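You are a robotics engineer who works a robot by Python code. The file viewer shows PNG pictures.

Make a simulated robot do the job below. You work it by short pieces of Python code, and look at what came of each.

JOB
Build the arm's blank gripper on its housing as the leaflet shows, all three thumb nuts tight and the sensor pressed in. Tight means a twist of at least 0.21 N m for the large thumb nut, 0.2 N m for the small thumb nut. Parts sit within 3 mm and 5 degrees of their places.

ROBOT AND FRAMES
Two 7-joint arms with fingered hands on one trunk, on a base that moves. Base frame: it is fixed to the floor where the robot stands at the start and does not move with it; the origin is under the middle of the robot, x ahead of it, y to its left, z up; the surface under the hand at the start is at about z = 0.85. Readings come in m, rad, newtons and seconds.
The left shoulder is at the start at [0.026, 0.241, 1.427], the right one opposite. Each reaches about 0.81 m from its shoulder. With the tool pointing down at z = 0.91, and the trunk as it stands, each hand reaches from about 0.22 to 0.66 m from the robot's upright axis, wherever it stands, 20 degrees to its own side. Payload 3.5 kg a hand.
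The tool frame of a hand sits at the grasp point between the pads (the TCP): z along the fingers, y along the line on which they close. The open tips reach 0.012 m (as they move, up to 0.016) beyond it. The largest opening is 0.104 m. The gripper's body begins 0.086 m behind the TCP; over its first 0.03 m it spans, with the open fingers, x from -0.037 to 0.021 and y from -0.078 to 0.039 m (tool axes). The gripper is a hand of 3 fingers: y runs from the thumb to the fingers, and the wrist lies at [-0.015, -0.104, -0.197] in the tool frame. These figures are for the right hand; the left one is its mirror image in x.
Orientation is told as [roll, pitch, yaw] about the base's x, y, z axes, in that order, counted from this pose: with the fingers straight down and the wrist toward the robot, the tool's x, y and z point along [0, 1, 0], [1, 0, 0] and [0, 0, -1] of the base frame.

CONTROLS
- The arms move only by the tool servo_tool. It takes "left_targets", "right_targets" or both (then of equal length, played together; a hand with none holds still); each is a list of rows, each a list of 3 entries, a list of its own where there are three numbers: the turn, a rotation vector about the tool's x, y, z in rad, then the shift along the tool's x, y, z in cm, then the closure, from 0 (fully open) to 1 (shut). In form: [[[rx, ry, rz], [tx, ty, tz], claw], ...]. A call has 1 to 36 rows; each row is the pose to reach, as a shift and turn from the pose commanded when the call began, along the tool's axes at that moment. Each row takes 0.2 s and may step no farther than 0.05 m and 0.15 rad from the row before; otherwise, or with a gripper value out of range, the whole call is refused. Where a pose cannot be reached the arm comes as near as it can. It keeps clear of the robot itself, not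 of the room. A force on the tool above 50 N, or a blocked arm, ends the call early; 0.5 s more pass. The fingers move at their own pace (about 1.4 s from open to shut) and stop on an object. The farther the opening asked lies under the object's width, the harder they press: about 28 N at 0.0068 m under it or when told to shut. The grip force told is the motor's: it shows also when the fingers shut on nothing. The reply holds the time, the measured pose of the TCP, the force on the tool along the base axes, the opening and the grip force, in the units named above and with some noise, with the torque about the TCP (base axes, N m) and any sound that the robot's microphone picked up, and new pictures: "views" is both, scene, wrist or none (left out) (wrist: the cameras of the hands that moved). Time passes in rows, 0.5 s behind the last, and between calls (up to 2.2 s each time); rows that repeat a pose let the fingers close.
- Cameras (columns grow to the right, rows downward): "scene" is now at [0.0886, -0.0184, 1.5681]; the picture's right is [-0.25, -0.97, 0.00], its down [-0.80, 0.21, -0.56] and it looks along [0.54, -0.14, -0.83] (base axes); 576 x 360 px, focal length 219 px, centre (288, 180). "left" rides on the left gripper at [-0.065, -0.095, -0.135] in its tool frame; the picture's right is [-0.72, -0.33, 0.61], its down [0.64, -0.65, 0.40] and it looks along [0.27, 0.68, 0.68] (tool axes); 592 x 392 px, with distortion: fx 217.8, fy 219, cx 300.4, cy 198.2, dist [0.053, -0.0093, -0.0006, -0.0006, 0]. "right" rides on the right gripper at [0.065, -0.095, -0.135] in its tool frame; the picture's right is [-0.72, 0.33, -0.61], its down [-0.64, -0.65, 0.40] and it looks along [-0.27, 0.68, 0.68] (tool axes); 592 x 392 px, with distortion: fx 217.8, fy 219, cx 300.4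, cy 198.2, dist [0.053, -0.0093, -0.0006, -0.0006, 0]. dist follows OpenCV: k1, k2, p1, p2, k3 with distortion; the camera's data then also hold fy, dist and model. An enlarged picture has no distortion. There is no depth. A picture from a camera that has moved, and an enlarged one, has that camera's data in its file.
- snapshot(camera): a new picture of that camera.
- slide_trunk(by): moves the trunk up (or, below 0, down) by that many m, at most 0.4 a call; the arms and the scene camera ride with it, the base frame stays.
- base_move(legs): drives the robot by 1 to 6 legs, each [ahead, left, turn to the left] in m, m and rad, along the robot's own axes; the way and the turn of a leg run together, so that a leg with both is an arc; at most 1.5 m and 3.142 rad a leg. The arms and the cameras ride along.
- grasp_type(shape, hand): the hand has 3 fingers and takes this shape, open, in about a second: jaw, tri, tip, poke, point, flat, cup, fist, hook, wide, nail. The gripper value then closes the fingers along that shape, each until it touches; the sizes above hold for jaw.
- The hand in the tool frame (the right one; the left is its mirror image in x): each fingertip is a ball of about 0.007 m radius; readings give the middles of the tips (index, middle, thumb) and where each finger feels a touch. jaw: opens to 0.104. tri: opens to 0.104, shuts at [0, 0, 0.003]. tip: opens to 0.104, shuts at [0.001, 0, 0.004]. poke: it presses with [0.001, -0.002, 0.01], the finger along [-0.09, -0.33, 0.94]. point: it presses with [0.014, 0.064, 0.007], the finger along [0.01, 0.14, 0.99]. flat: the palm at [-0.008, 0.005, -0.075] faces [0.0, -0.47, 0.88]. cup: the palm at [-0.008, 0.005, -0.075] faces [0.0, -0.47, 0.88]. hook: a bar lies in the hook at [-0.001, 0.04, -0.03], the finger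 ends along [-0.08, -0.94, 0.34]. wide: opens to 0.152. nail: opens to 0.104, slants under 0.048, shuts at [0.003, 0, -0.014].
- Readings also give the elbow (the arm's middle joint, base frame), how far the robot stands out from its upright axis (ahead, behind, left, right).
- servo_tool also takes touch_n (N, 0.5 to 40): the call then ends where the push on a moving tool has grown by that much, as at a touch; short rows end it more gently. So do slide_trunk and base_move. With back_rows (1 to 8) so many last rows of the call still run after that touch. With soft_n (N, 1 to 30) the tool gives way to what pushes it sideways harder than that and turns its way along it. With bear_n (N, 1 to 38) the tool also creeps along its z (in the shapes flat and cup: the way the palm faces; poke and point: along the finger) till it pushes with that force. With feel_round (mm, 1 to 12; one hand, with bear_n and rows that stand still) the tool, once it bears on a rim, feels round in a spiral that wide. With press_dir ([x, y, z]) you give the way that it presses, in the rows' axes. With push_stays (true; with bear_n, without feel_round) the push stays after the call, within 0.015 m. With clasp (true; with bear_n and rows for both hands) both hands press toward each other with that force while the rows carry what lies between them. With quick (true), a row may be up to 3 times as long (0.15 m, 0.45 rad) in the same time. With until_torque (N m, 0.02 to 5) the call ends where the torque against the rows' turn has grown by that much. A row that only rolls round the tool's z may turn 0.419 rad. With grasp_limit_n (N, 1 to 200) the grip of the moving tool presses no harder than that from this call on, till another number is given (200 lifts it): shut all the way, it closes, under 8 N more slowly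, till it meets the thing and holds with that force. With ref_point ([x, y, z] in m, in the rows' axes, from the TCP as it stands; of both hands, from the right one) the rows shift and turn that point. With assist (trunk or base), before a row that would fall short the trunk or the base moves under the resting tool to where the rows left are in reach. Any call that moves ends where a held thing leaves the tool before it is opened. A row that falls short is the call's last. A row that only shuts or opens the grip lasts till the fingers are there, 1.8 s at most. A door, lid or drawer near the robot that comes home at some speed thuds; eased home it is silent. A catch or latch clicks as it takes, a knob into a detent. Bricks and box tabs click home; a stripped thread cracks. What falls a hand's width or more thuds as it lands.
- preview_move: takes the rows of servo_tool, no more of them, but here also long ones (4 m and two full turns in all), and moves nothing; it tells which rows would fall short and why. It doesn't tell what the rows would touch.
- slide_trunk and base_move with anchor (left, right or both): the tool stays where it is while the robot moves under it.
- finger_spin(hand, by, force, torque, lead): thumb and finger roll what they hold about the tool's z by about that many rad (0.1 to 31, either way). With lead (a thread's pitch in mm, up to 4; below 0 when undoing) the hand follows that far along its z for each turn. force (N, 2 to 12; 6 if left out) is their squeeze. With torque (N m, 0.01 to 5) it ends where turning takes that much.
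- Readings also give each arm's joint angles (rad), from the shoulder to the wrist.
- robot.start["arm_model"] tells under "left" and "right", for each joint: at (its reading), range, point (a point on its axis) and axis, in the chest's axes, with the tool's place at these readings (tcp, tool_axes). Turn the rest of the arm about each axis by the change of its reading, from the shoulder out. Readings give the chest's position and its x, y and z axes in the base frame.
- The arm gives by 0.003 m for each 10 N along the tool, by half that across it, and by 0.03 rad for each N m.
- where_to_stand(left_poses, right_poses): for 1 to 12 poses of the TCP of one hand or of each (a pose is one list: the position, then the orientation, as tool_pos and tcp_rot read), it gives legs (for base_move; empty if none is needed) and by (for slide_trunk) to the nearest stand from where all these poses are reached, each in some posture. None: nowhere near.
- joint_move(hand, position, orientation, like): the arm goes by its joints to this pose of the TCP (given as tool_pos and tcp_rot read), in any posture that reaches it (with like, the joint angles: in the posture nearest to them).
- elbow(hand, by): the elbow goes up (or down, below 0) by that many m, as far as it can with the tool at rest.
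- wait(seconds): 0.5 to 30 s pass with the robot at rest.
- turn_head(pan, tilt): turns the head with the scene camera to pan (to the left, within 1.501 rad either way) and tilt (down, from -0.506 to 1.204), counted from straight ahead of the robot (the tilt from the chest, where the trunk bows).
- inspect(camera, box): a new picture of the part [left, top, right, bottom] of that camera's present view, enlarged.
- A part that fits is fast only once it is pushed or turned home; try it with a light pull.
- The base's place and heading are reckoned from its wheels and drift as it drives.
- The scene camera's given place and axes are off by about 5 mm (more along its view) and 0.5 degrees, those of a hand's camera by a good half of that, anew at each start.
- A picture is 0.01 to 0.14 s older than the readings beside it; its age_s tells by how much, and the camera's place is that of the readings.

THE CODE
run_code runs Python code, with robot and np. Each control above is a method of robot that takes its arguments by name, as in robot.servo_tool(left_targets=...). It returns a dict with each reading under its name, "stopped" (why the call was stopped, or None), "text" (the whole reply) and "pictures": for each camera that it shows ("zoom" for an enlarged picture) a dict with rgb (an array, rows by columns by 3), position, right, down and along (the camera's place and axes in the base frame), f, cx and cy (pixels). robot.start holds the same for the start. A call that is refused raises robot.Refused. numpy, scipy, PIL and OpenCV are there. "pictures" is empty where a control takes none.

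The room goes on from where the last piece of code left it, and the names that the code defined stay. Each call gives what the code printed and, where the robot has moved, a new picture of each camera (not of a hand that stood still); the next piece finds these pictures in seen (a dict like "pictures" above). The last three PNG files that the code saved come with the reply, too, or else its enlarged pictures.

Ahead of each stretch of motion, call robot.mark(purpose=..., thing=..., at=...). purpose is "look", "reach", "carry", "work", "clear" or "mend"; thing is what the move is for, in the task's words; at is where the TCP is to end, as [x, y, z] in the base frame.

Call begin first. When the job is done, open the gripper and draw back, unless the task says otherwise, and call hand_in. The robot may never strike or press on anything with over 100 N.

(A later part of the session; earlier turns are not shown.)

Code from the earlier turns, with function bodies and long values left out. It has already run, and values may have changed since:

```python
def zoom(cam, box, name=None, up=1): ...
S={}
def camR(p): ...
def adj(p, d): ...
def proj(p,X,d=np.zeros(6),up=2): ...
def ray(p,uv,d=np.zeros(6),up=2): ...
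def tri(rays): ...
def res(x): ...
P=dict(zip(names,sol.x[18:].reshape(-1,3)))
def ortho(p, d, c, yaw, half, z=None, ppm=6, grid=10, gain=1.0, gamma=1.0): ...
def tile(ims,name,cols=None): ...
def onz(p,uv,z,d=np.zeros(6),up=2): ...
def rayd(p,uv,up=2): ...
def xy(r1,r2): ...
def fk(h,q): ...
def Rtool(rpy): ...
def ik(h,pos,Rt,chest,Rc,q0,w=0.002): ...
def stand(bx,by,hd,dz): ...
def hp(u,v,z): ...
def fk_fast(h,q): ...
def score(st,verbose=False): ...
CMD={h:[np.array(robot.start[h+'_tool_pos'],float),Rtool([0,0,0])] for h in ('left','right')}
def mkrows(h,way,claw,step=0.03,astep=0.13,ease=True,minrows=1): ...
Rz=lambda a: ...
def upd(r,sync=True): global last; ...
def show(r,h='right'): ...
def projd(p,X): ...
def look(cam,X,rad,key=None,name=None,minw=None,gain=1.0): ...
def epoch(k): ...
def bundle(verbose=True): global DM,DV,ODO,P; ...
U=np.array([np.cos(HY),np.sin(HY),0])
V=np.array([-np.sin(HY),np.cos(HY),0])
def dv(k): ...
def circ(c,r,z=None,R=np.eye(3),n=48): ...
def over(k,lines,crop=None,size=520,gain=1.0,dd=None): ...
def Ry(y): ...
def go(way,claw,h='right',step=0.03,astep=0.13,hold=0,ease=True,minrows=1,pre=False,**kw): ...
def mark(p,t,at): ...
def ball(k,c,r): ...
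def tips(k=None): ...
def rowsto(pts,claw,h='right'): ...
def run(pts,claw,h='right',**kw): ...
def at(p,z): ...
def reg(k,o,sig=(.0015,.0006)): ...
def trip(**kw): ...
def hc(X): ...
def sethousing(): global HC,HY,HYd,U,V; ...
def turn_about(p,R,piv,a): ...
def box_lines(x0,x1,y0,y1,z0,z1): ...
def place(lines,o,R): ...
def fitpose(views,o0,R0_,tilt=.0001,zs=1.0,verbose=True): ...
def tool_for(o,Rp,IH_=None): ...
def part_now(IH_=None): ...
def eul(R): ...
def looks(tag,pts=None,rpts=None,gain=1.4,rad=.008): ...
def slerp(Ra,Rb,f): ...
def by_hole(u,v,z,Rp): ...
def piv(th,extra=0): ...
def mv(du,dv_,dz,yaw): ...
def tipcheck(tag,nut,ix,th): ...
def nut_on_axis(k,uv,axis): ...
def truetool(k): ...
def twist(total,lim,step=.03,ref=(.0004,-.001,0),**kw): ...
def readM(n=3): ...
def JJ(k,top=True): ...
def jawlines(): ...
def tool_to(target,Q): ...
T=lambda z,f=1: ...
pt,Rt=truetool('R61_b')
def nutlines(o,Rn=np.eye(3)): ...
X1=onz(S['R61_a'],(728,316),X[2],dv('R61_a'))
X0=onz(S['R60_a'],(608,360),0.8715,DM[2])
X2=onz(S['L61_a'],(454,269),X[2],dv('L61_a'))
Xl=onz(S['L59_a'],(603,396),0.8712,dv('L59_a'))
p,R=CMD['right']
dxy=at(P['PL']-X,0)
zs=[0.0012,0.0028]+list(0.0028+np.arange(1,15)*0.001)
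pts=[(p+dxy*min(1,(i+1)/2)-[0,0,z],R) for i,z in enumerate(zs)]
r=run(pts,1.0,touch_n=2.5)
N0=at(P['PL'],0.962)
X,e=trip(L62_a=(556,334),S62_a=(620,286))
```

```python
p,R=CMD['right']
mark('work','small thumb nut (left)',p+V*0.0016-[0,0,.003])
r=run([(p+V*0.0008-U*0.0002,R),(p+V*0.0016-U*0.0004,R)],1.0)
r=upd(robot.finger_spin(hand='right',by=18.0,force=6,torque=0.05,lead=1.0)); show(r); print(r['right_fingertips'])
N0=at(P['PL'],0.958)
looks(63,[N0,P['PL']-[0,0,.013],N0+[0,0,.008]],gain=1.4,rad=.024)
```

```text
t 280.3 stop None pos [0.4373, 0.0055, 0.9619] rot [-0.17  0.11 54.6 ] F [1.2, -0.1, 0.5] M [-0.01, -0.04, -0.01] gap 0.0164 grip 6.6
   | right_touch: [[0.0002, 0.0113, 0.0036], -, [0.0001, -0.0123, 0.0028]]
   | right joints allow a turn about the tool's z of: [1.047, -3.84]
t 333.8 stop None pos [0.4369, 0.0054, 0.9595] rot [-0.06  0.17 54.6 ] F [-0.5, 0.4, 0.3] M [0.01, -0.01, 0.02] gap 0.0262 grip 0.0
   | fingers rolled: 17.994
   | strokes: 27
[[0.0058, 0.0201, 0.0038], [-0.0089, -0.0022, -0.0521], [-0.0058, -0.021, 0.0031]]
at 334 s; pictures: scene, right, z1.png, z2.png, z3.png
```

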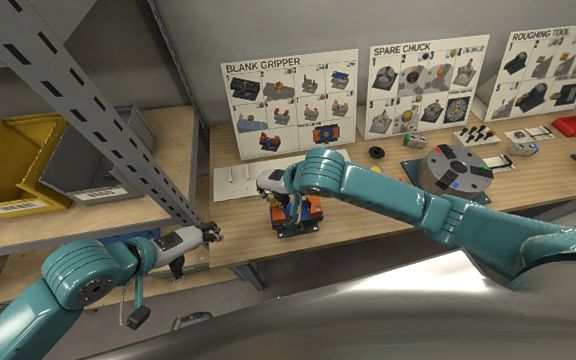

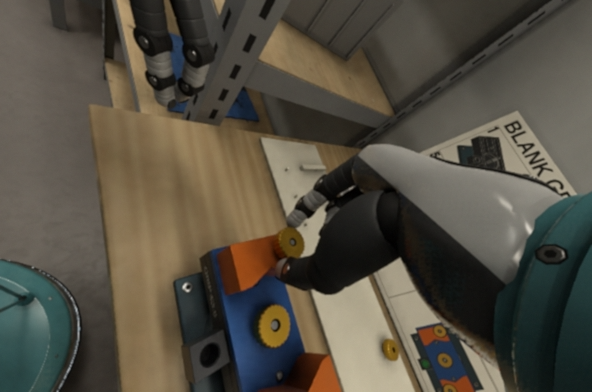

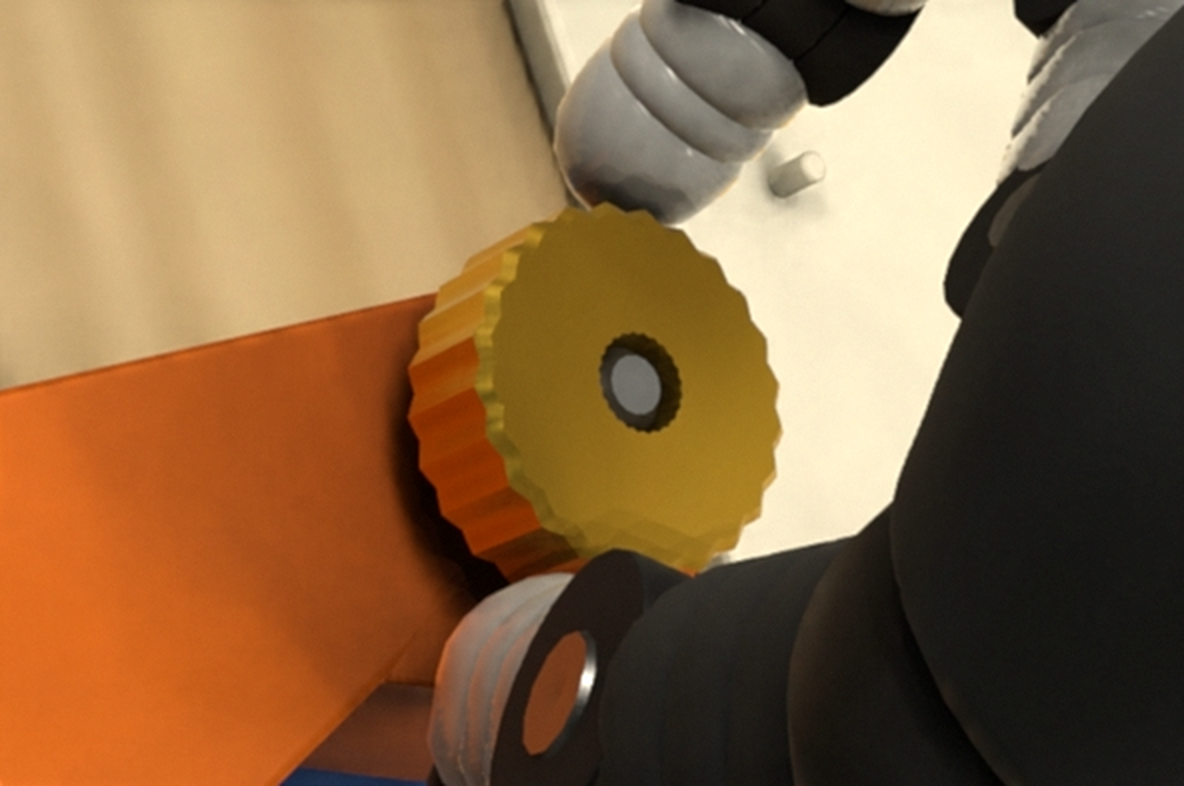

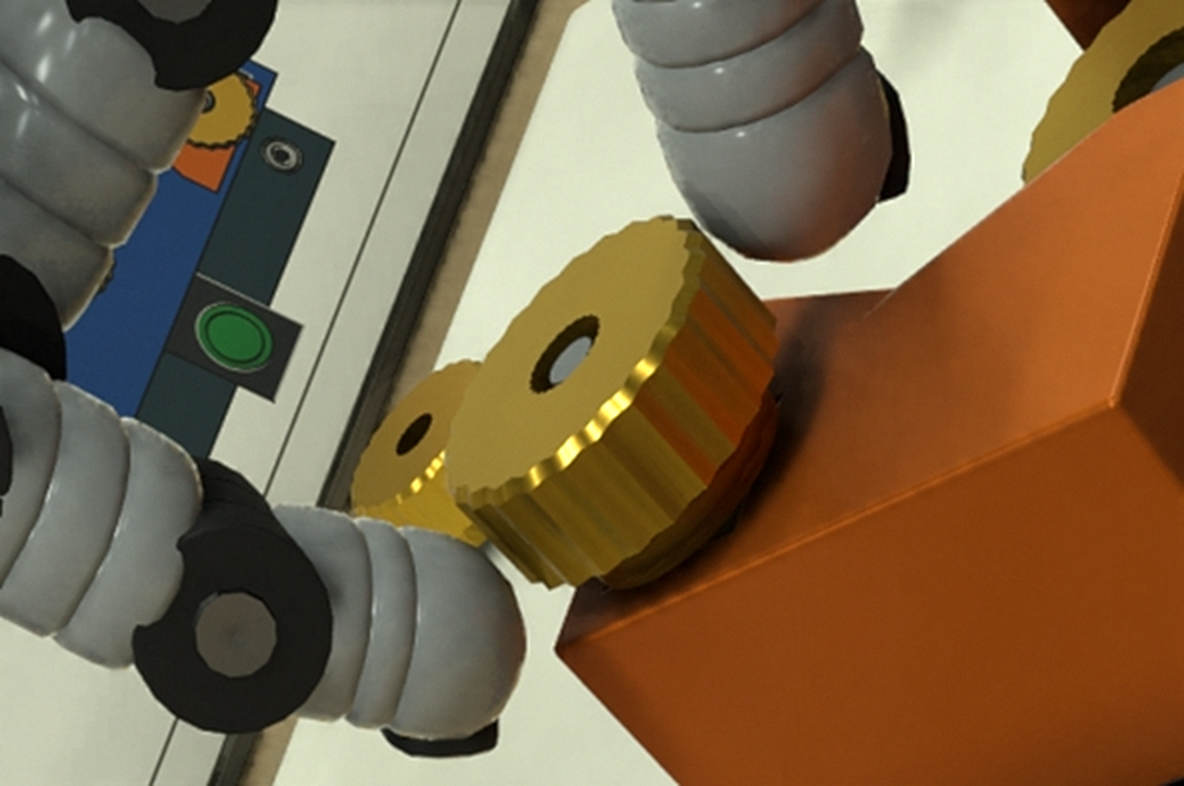

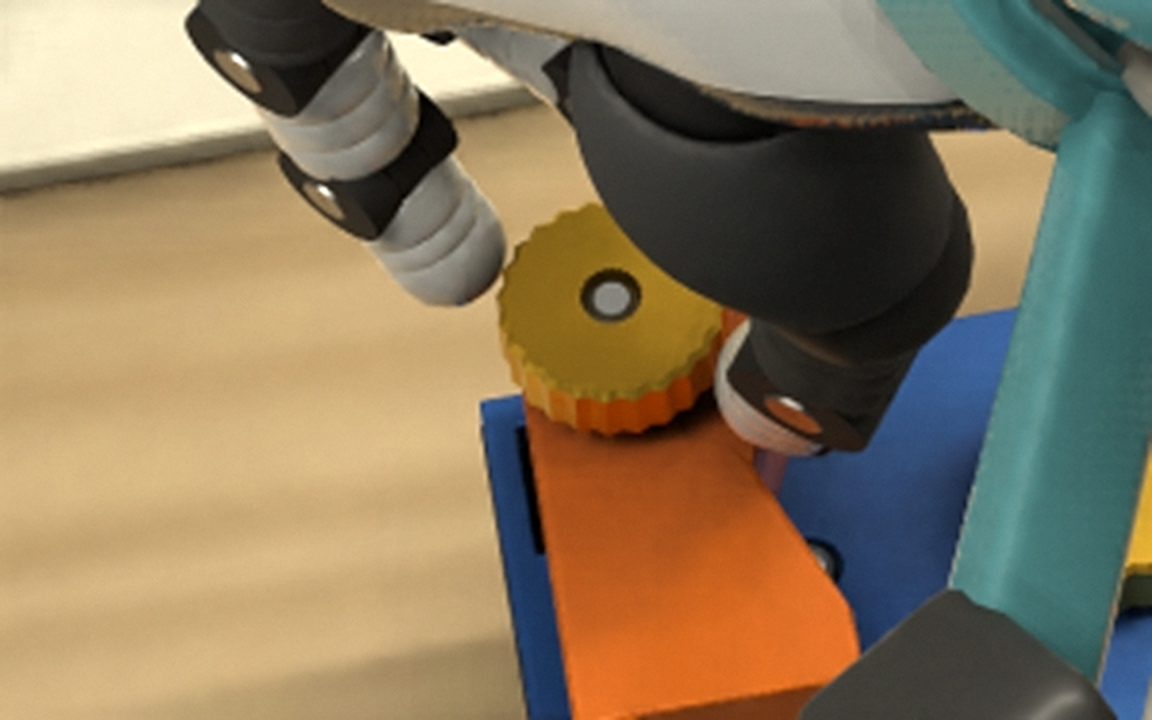

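```python
DV['L63']=dv('L61_a'); DV['S63']=dv('S61_a')
X,e=trip(L63_a=(565,354),S63_a=(610,295)); print('nut',hc(X),e)
r=upd(robot.finger_spin(hand='right',by=6.0,force=6,torque=0.05,lead=0.4)); show(r); print(r['right_fingertips'])
looks(64,[N0,P['PL']-[0,0,.013],N0+[0,0,.008]],gain=1.4,rad=.024)
```

```text
nut [ 16.38  53.35 959.01] [3.0, 2.0]
t 350.7 stop the twist at the wrist rose to the torque asked for pos [0.4368, 0.0051, 0.9592] rot [ 0.    0.29 54.77] F [0.4, -0.2, 0.2] M [0.01, -0.03, 0.04] gap 0.0274 grip 0.1
   | fingers rolled: 4.677
   | strokes: 7
   | stopped: the twist at the wrist rose to the torque asked for
[[-0.0006, 0.0221, 0.0046], [-0.0081, -0.003, -0.0509], [-0.0008, -0.0205, 0.0032]]
at 351 s; pictures: scene, z1.png, z2.png, z3.png
```

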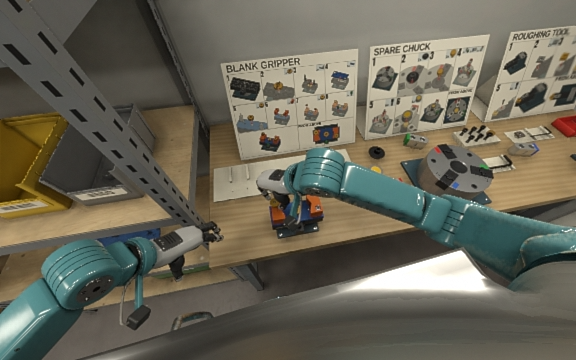

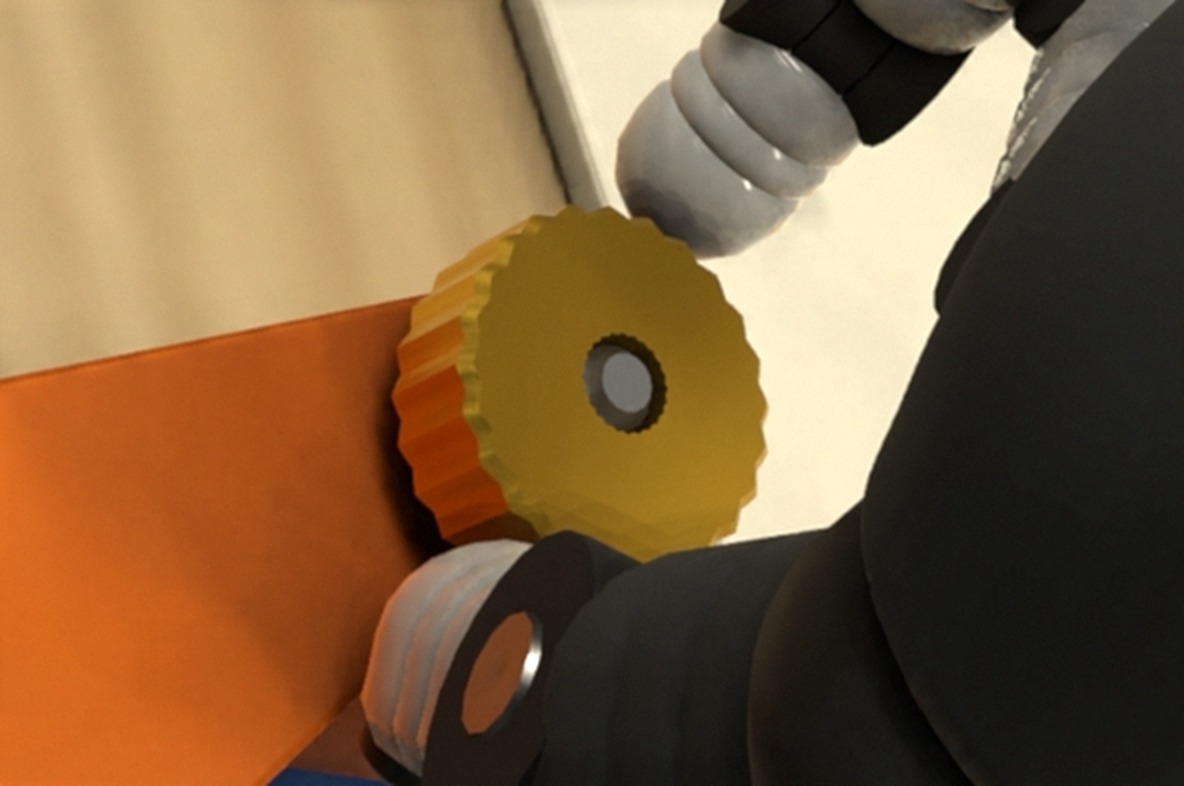

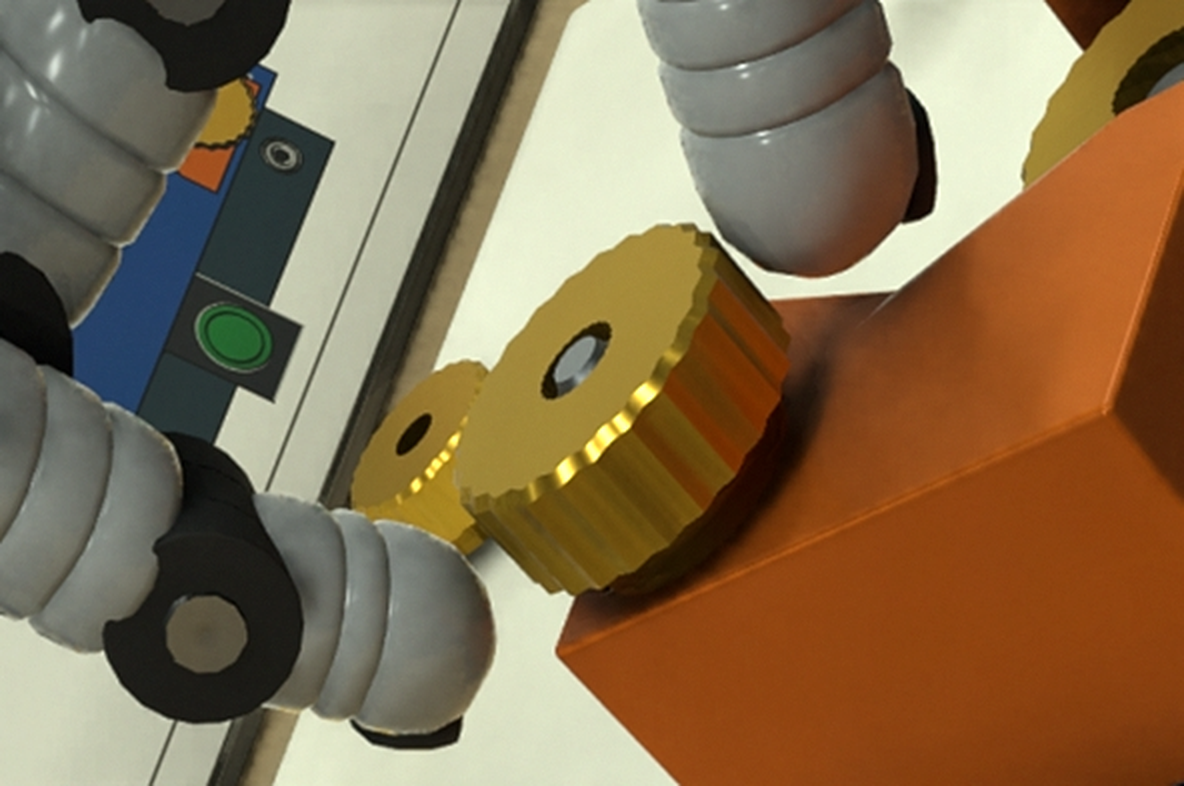

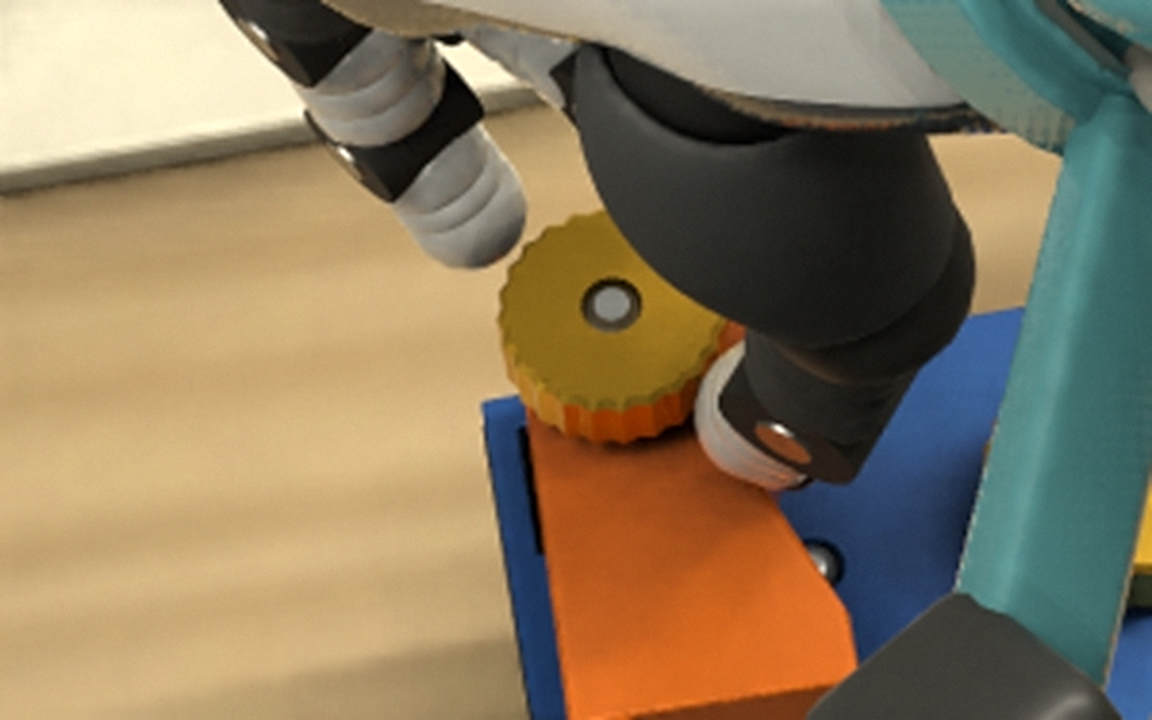

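```python
DV['L64']=dv('L61_a'); DV['S64']=dv('S61_a')
X,e=trip(L64_a=(576,360),S64_a=(611,304)); print('nut',hc(X),e)
look('right',[P['JLB'],P['JLA'],P['sock'],P['stud'],P['scrL'],N0],.01,'R64_b','z1.png',gain=1.4)
p,R=CMD['right']
for z in (0.9573,0.9583): print(np.round(R.T@(onz(S['R64_a'],(625,383),z,DM[2])-p)*1000,2))
print(np.round(R.T@(onz(S['R61_a'],(728,316),0.9759,DM[2])-S['R61_a']['tool']['right'][0])*1000,2))
ix=onz(S['S64_a'],(474,217),0.9555,dv('S64_a')); th_=onz(S['S64_a'],(748,420),0.9555,dv('S64_a'))
print(np.round(R.T@(ix-X)*1000,1),np.round(R.T@(th_-X)*1000,1))
for a,b in [((474,217),(428,630)),((748,420),(815,180))]:
    Y,e=trip(S64_a=a,L64_a=b); print(np.round(R.T@(Y-X)*1000,1),e)
```

```text
nut [ 15.69  53.57 958.35] [2.1, 1.4]
[-0.38 -1.5   1.91]
[ 0.09 -2.19  0.91]
[-0.96 -2.98  0.61]
[-0.2 20.5  2.7] [  0.7 -19.8   2.9]
[-1.  21.2  5.3] [3.4, 5.1]
[  0.6 -20.1   3.7] [4.9, 7.6]
at 351 s; pictures: z1.png
```

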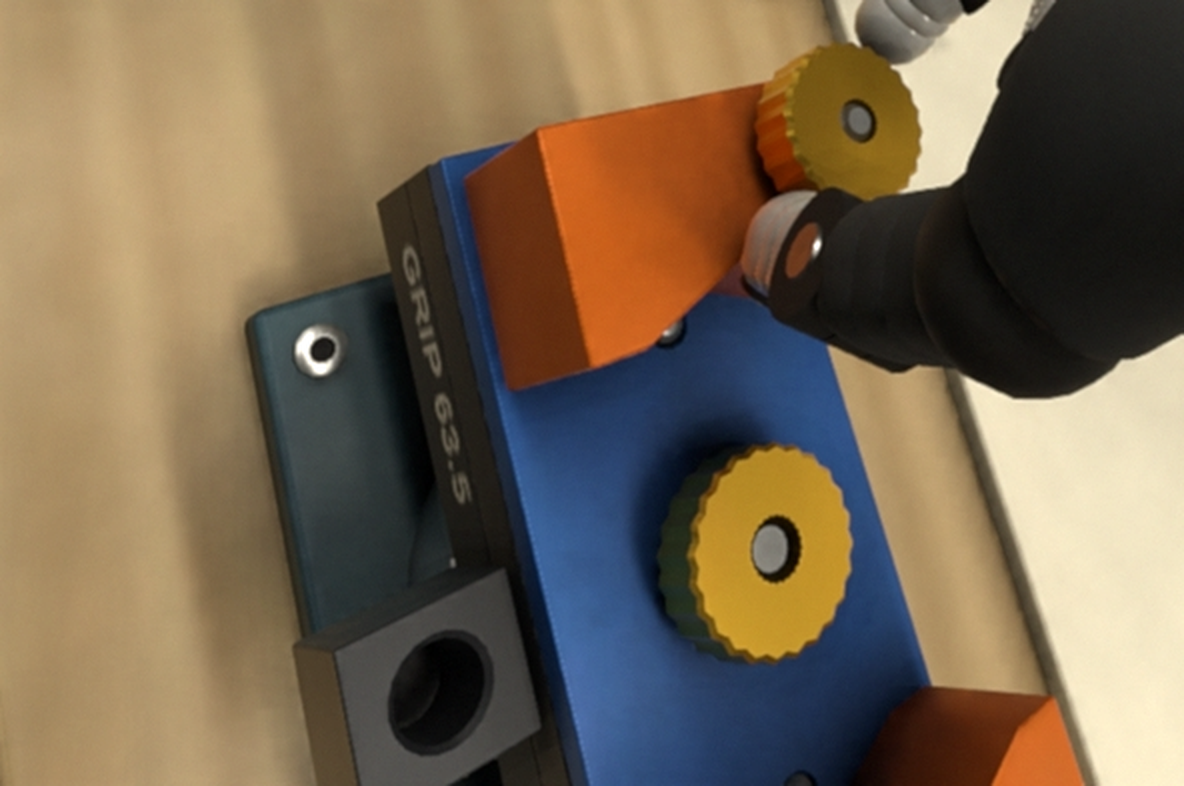

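```python
p,R=CMD['right']
r=run([(p-[0,0,.0004],R)]*2,1.0,grasp_limit_n=24); print(r['right_fingertips'])
if r['right_gripper_force']>15 and r['right_finger_gap']>0.010:
    r=twist(0.6,0.20,ref=(0,-.001,0)); readM(2)
looks(65,[N0,P['PL']-[0,0,.013],N0+[0,0,.008]],gain=1.4,rad=.024)
```

```text
t 352.0 stop None pos [0.4367, 0.0051, 0.9586] rot [ 0.    0.17 54.83] F [-0.7, 2.5, 0.5] M [0.0, 0.05, 0.05] gap 0.019 grip 24.5
   | right_touch: [[0.0004, 0.0126, 0.0026], -, [-0.0006, -0.0116, 0.0018]]
   | right joints allow a turn about the tool's z of: [1.222, -3.84]
[[0.0014, 0.0158, 0.0031], [-0.0091, -0.0029, -0.0532], [-0.0027, -0.0167, 0.0023]]
t 356.5 stop None pos [0.4349, 0.0082, 0.9587] rot [ 0.11  0.23 20.91] F [-5.4, 7.7, -0.3] M [0.03, 0.01, 0.16] gap 0.0186 grip 23.7
   | right_touch: [[-0.0007, 0.0111, 0.0026], -, [-0.0005, -0.0102, 0.002]]
   | right joints allow a turn about the tool's z of: [0.524, -4.363]
[[0.0023, 0.0139, 0.0029], [-0.0094, -0.0018, -0.0588], [-0.0001, -0.014, 0.0021]]
Mz [0.16, 0.06, 0.03] 0.08333333333333333 [5.18, 15.96, 0.51] [[0.0019, 0.002, 0.0035], None, None]
at 358 s; pictures: scene, right, z1.png, z2.png, z3.png
```

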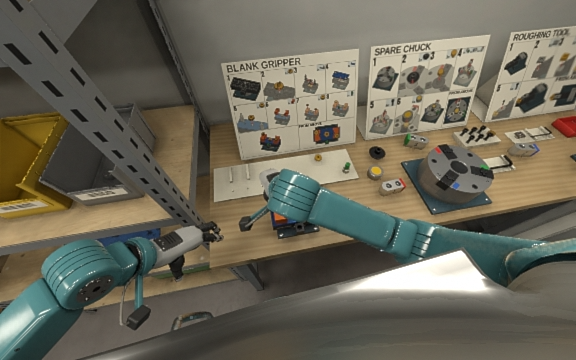

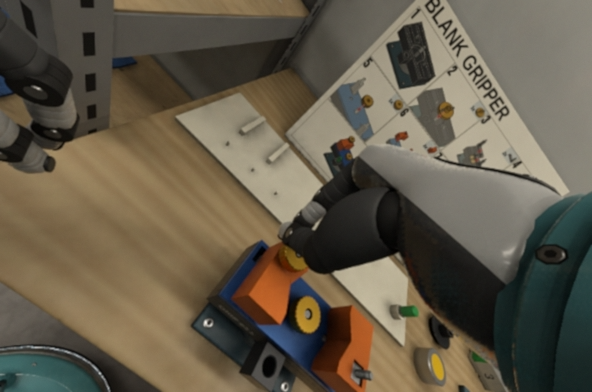

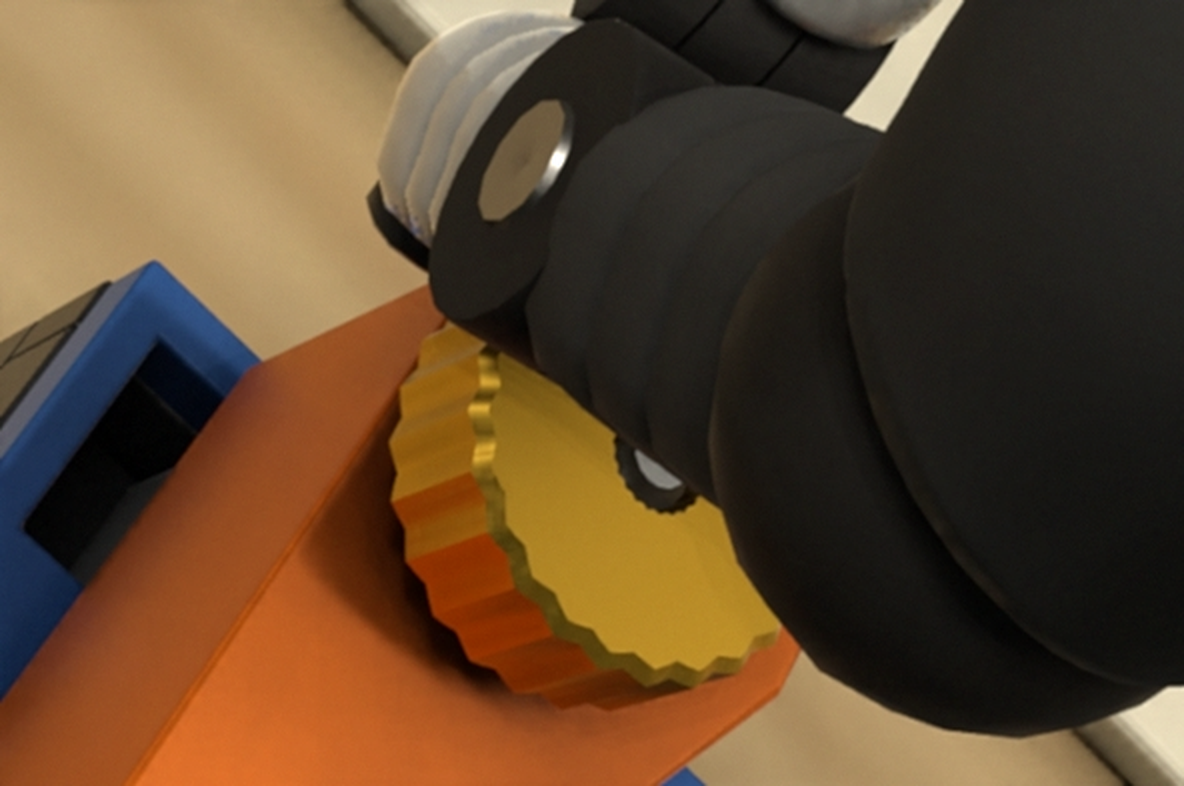

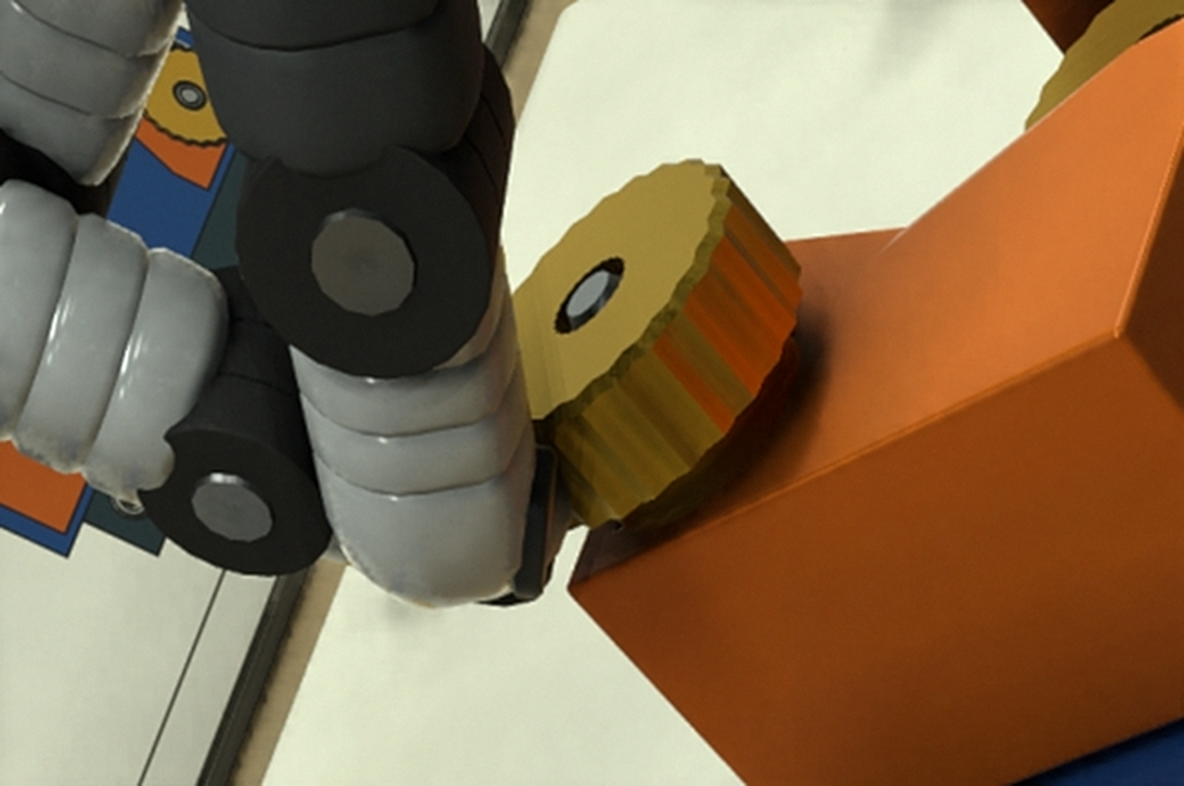

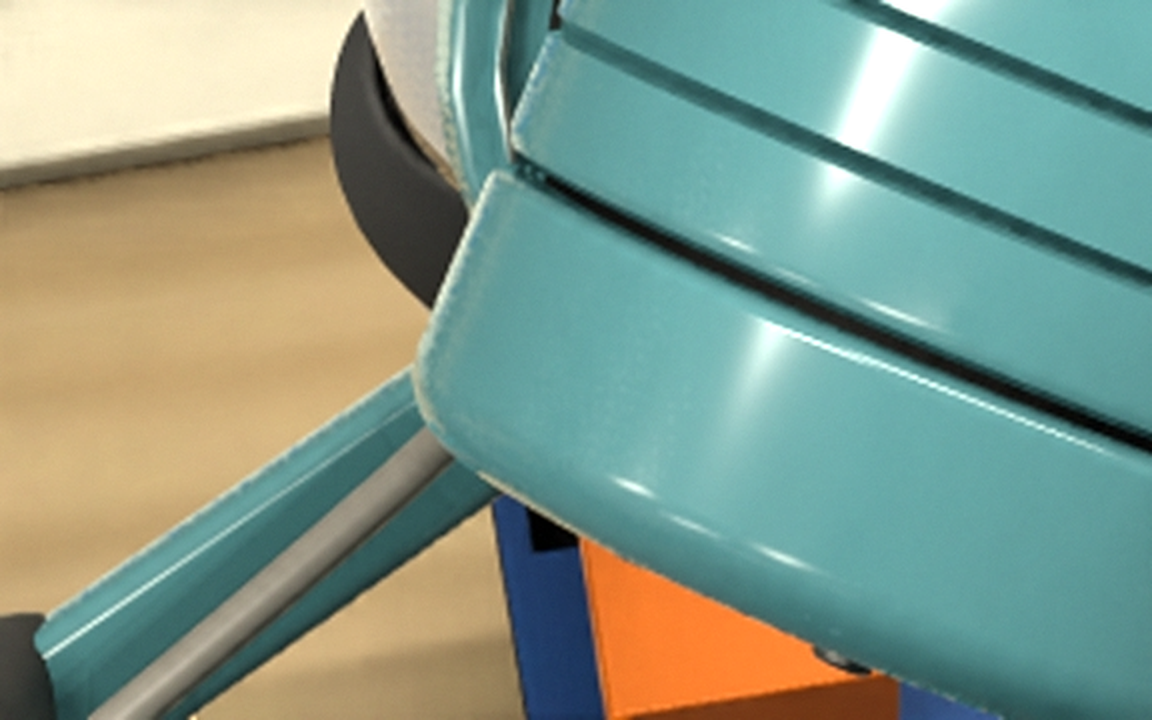

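```python
p,R=CMD['right']; print(p,eul(R))
mark('mend','small thumb nut (left)',at(P['PL'],0.985))
r=run([(p+V*0.002,R),(p+V*0.0035,R),(p+V*0.004+[0,0,.001],R),(p+V*0.004+[0,0,.004],R)],0.55); print(r['right_fingertips'])
look('left',[N0,P['PL']-[0,0,.013],N0+[0,0,.008]],.024,'L66_a','z1.png',gain=1.4)
look('right',[P['JLB'],P['JLA'],P['sock'],P['stud'],P['scrL'],N0,P['PR']],.01,'R66_b','z2.png',gain=1.4)
```

```text
[0.4397 0.0115 0.9584] [179.94  -0.23 110.45]
t 358.7 stop None pos [0.4356, 0.0083, 0.9624] rot [-0.11  0.17 20.4 ] F [0.5, -0.4, -0.5] M [-0.02, 0.03, -0.02] gap 0.0481 grip 0.1
   | right joints allow a turn about the tool's z of: [0.524, -4.363]
[[-0.0002, 0.0303, 0.0037], [-0.009, -0.0036, -0.0486], [-0.0011, -0.0336, 0.0035]]
at 359 s; pictures: scene, right, z1.png, z2.png
```

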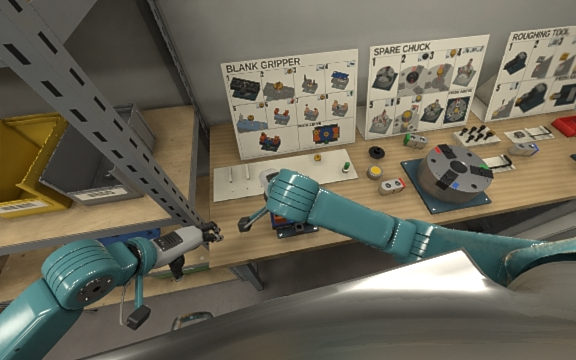

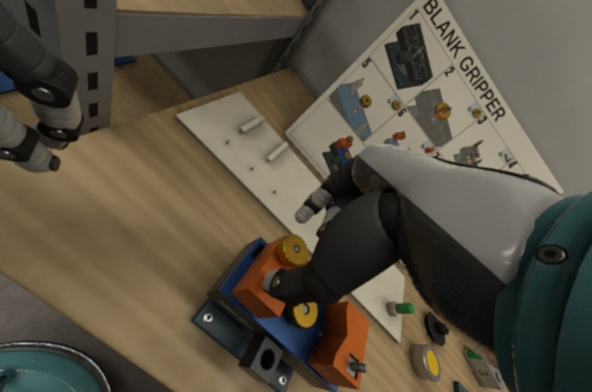

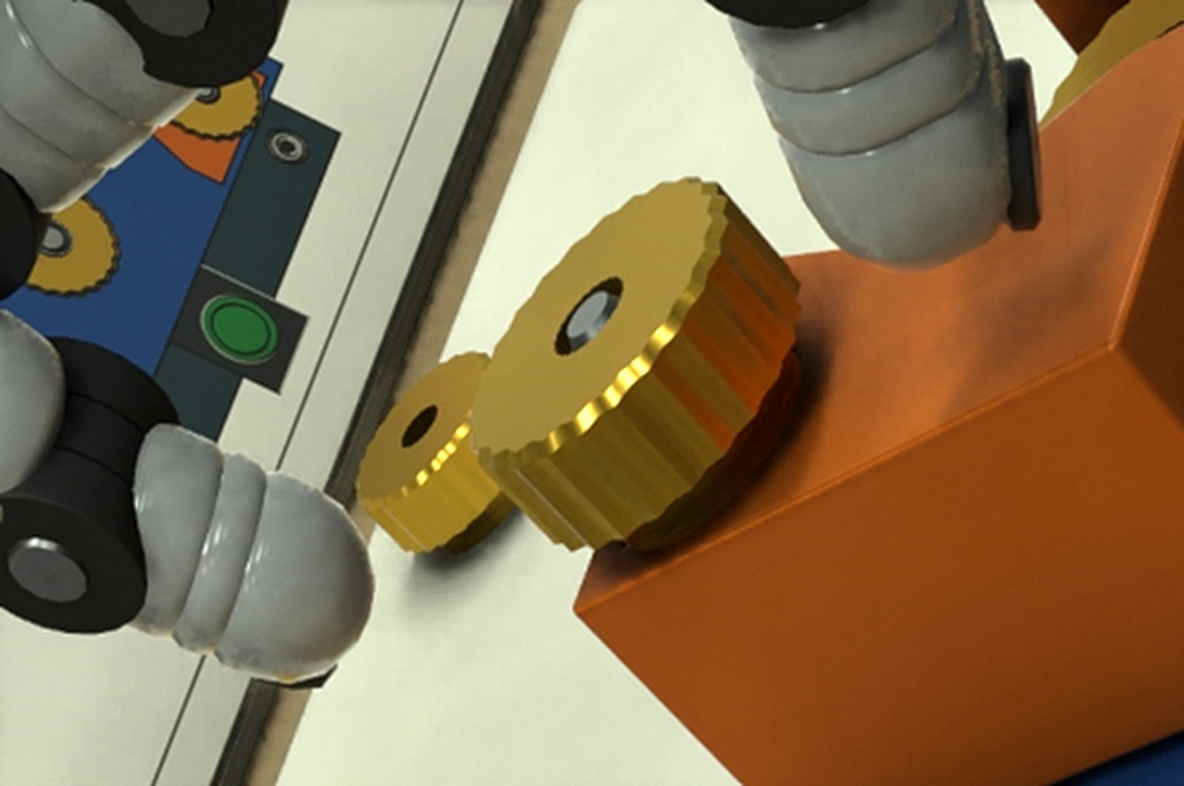

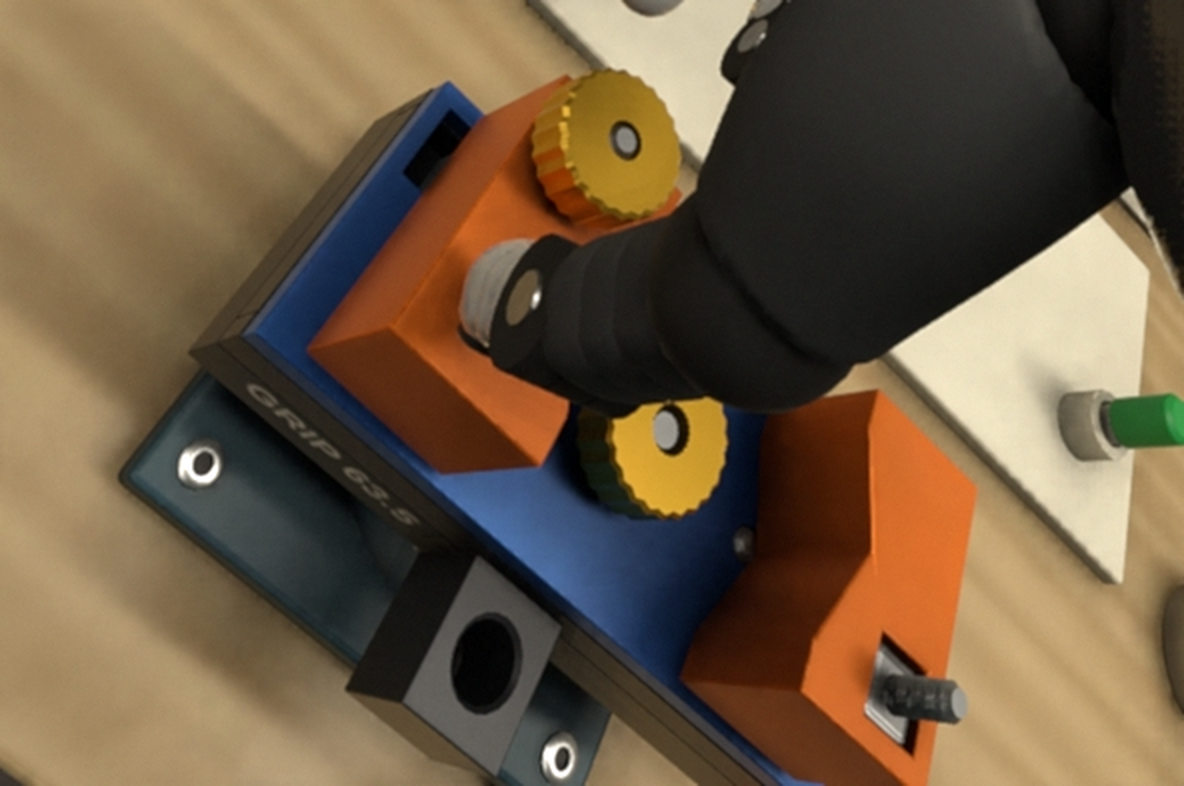

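```python
DV['L66']=dv('L61_a')
reg('R66_b',dict(scrL=(200,463),sock=(486,663),stud=(666,427),cvNL=(253,333),cvFL=(447,81),scrR=(560,758)),sig=(.003,.002))
X,e=trip(L66_a=(589,316),R66_b=(625,140)); print('nut',hc(X),e)
print('PR',hc(onz(S['R66_b'],(958,701),0.9583,dv('R66_b'))))
p,R=CMD['right']; pt,Rt=truetool('R66_b'); print('true-reading',(pt-p)*1000)
NC=np.array([-0.0025,0.0005,0])
Rh=Ry(112); th=at(X,0.985)-Rh@NC-(pt-p)
way=[(p+[0,0,0.012],Ry(28)),(at((p+th)/2,0.984),Ry(65)),(th,Rh)]
rows=mkrows('right',way,0.55); print(robot.preview_move(right_targets=rows)['text'])
```

```text
R66_b e [ 0.0001  0.0023 -0.0011  0.0004 -0.0012  0.0001] res [2.  1.1 3.7 2.7 0.6 0.5]
nut [ 16.1   49.41 958.56] [5.6, 2.5]
PR [-15.51 -50.41 958.3 ]
true-reading [0.9604 0.5347 0.9119]
every row is in reach
right fingertips at the last pose, as now bent (base frame): [[0.423, 0.027, 0.98], [0.444, -0.001, 1.032], [0.448, -0.031, 0.981]]
at 359 s; pictures: scene
```

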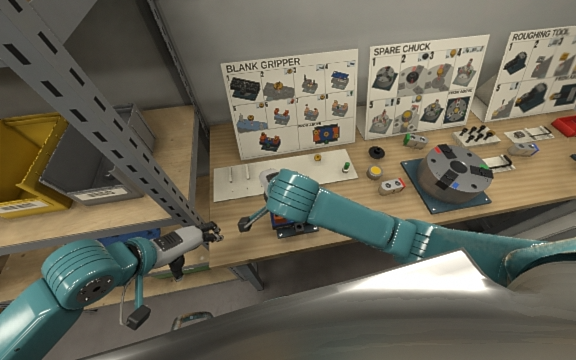

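```python
r=go(way,0.55)
r=upd(robot.grasp_type(shape='tri',hand='right')); show(r); print(r['right_fingertips'])
XL=X.copy()
look('right',[P['JLB'],P['JLA'],P['sock'],P['stud'],P['cvNL'],XL],.012,'R67_b','z1.png',gain=1.4)
look('scene',[P['PL'],P['PR'],P['sock'],P['FR'],P['NL'],XL+V*.07+[0,0,.03]],.010,'S67_h','z2.png',gain=1.4)
look('left',[XL,XL+[0,0,.03],P['cvNL']],.03,'L67_a','z3.png',gain=1.4)
```

```text
t 361.8 stop None pos [0.4336, -0.0004, 0.9845] rot [ -0.17  -0.11 112.24] F [0.5, -0.5, 0.3] M [-0.01, 0.0, 0.0] gap 0.0482 grip 0.0
   | right joints allow a turn about the tool's z of: [1.92, -2.793]
t 362.7 stop None pos [0.4336, -0.0006, 0.9844] rot [ -0.17  -0.11 112.13] F [-0.5, 0.0, -1.2] M [0.02, 0.01, 0.01] gap 0.0931 grip 0.0
[[0.0079, 0.0578, 0.0029], [-0.0084, 0.0523, 0.0052], [-0.0002, -0.059, 0.0021]]
at 365 s; pictures: scene, right, z1.png, z2.png, z3.png
```

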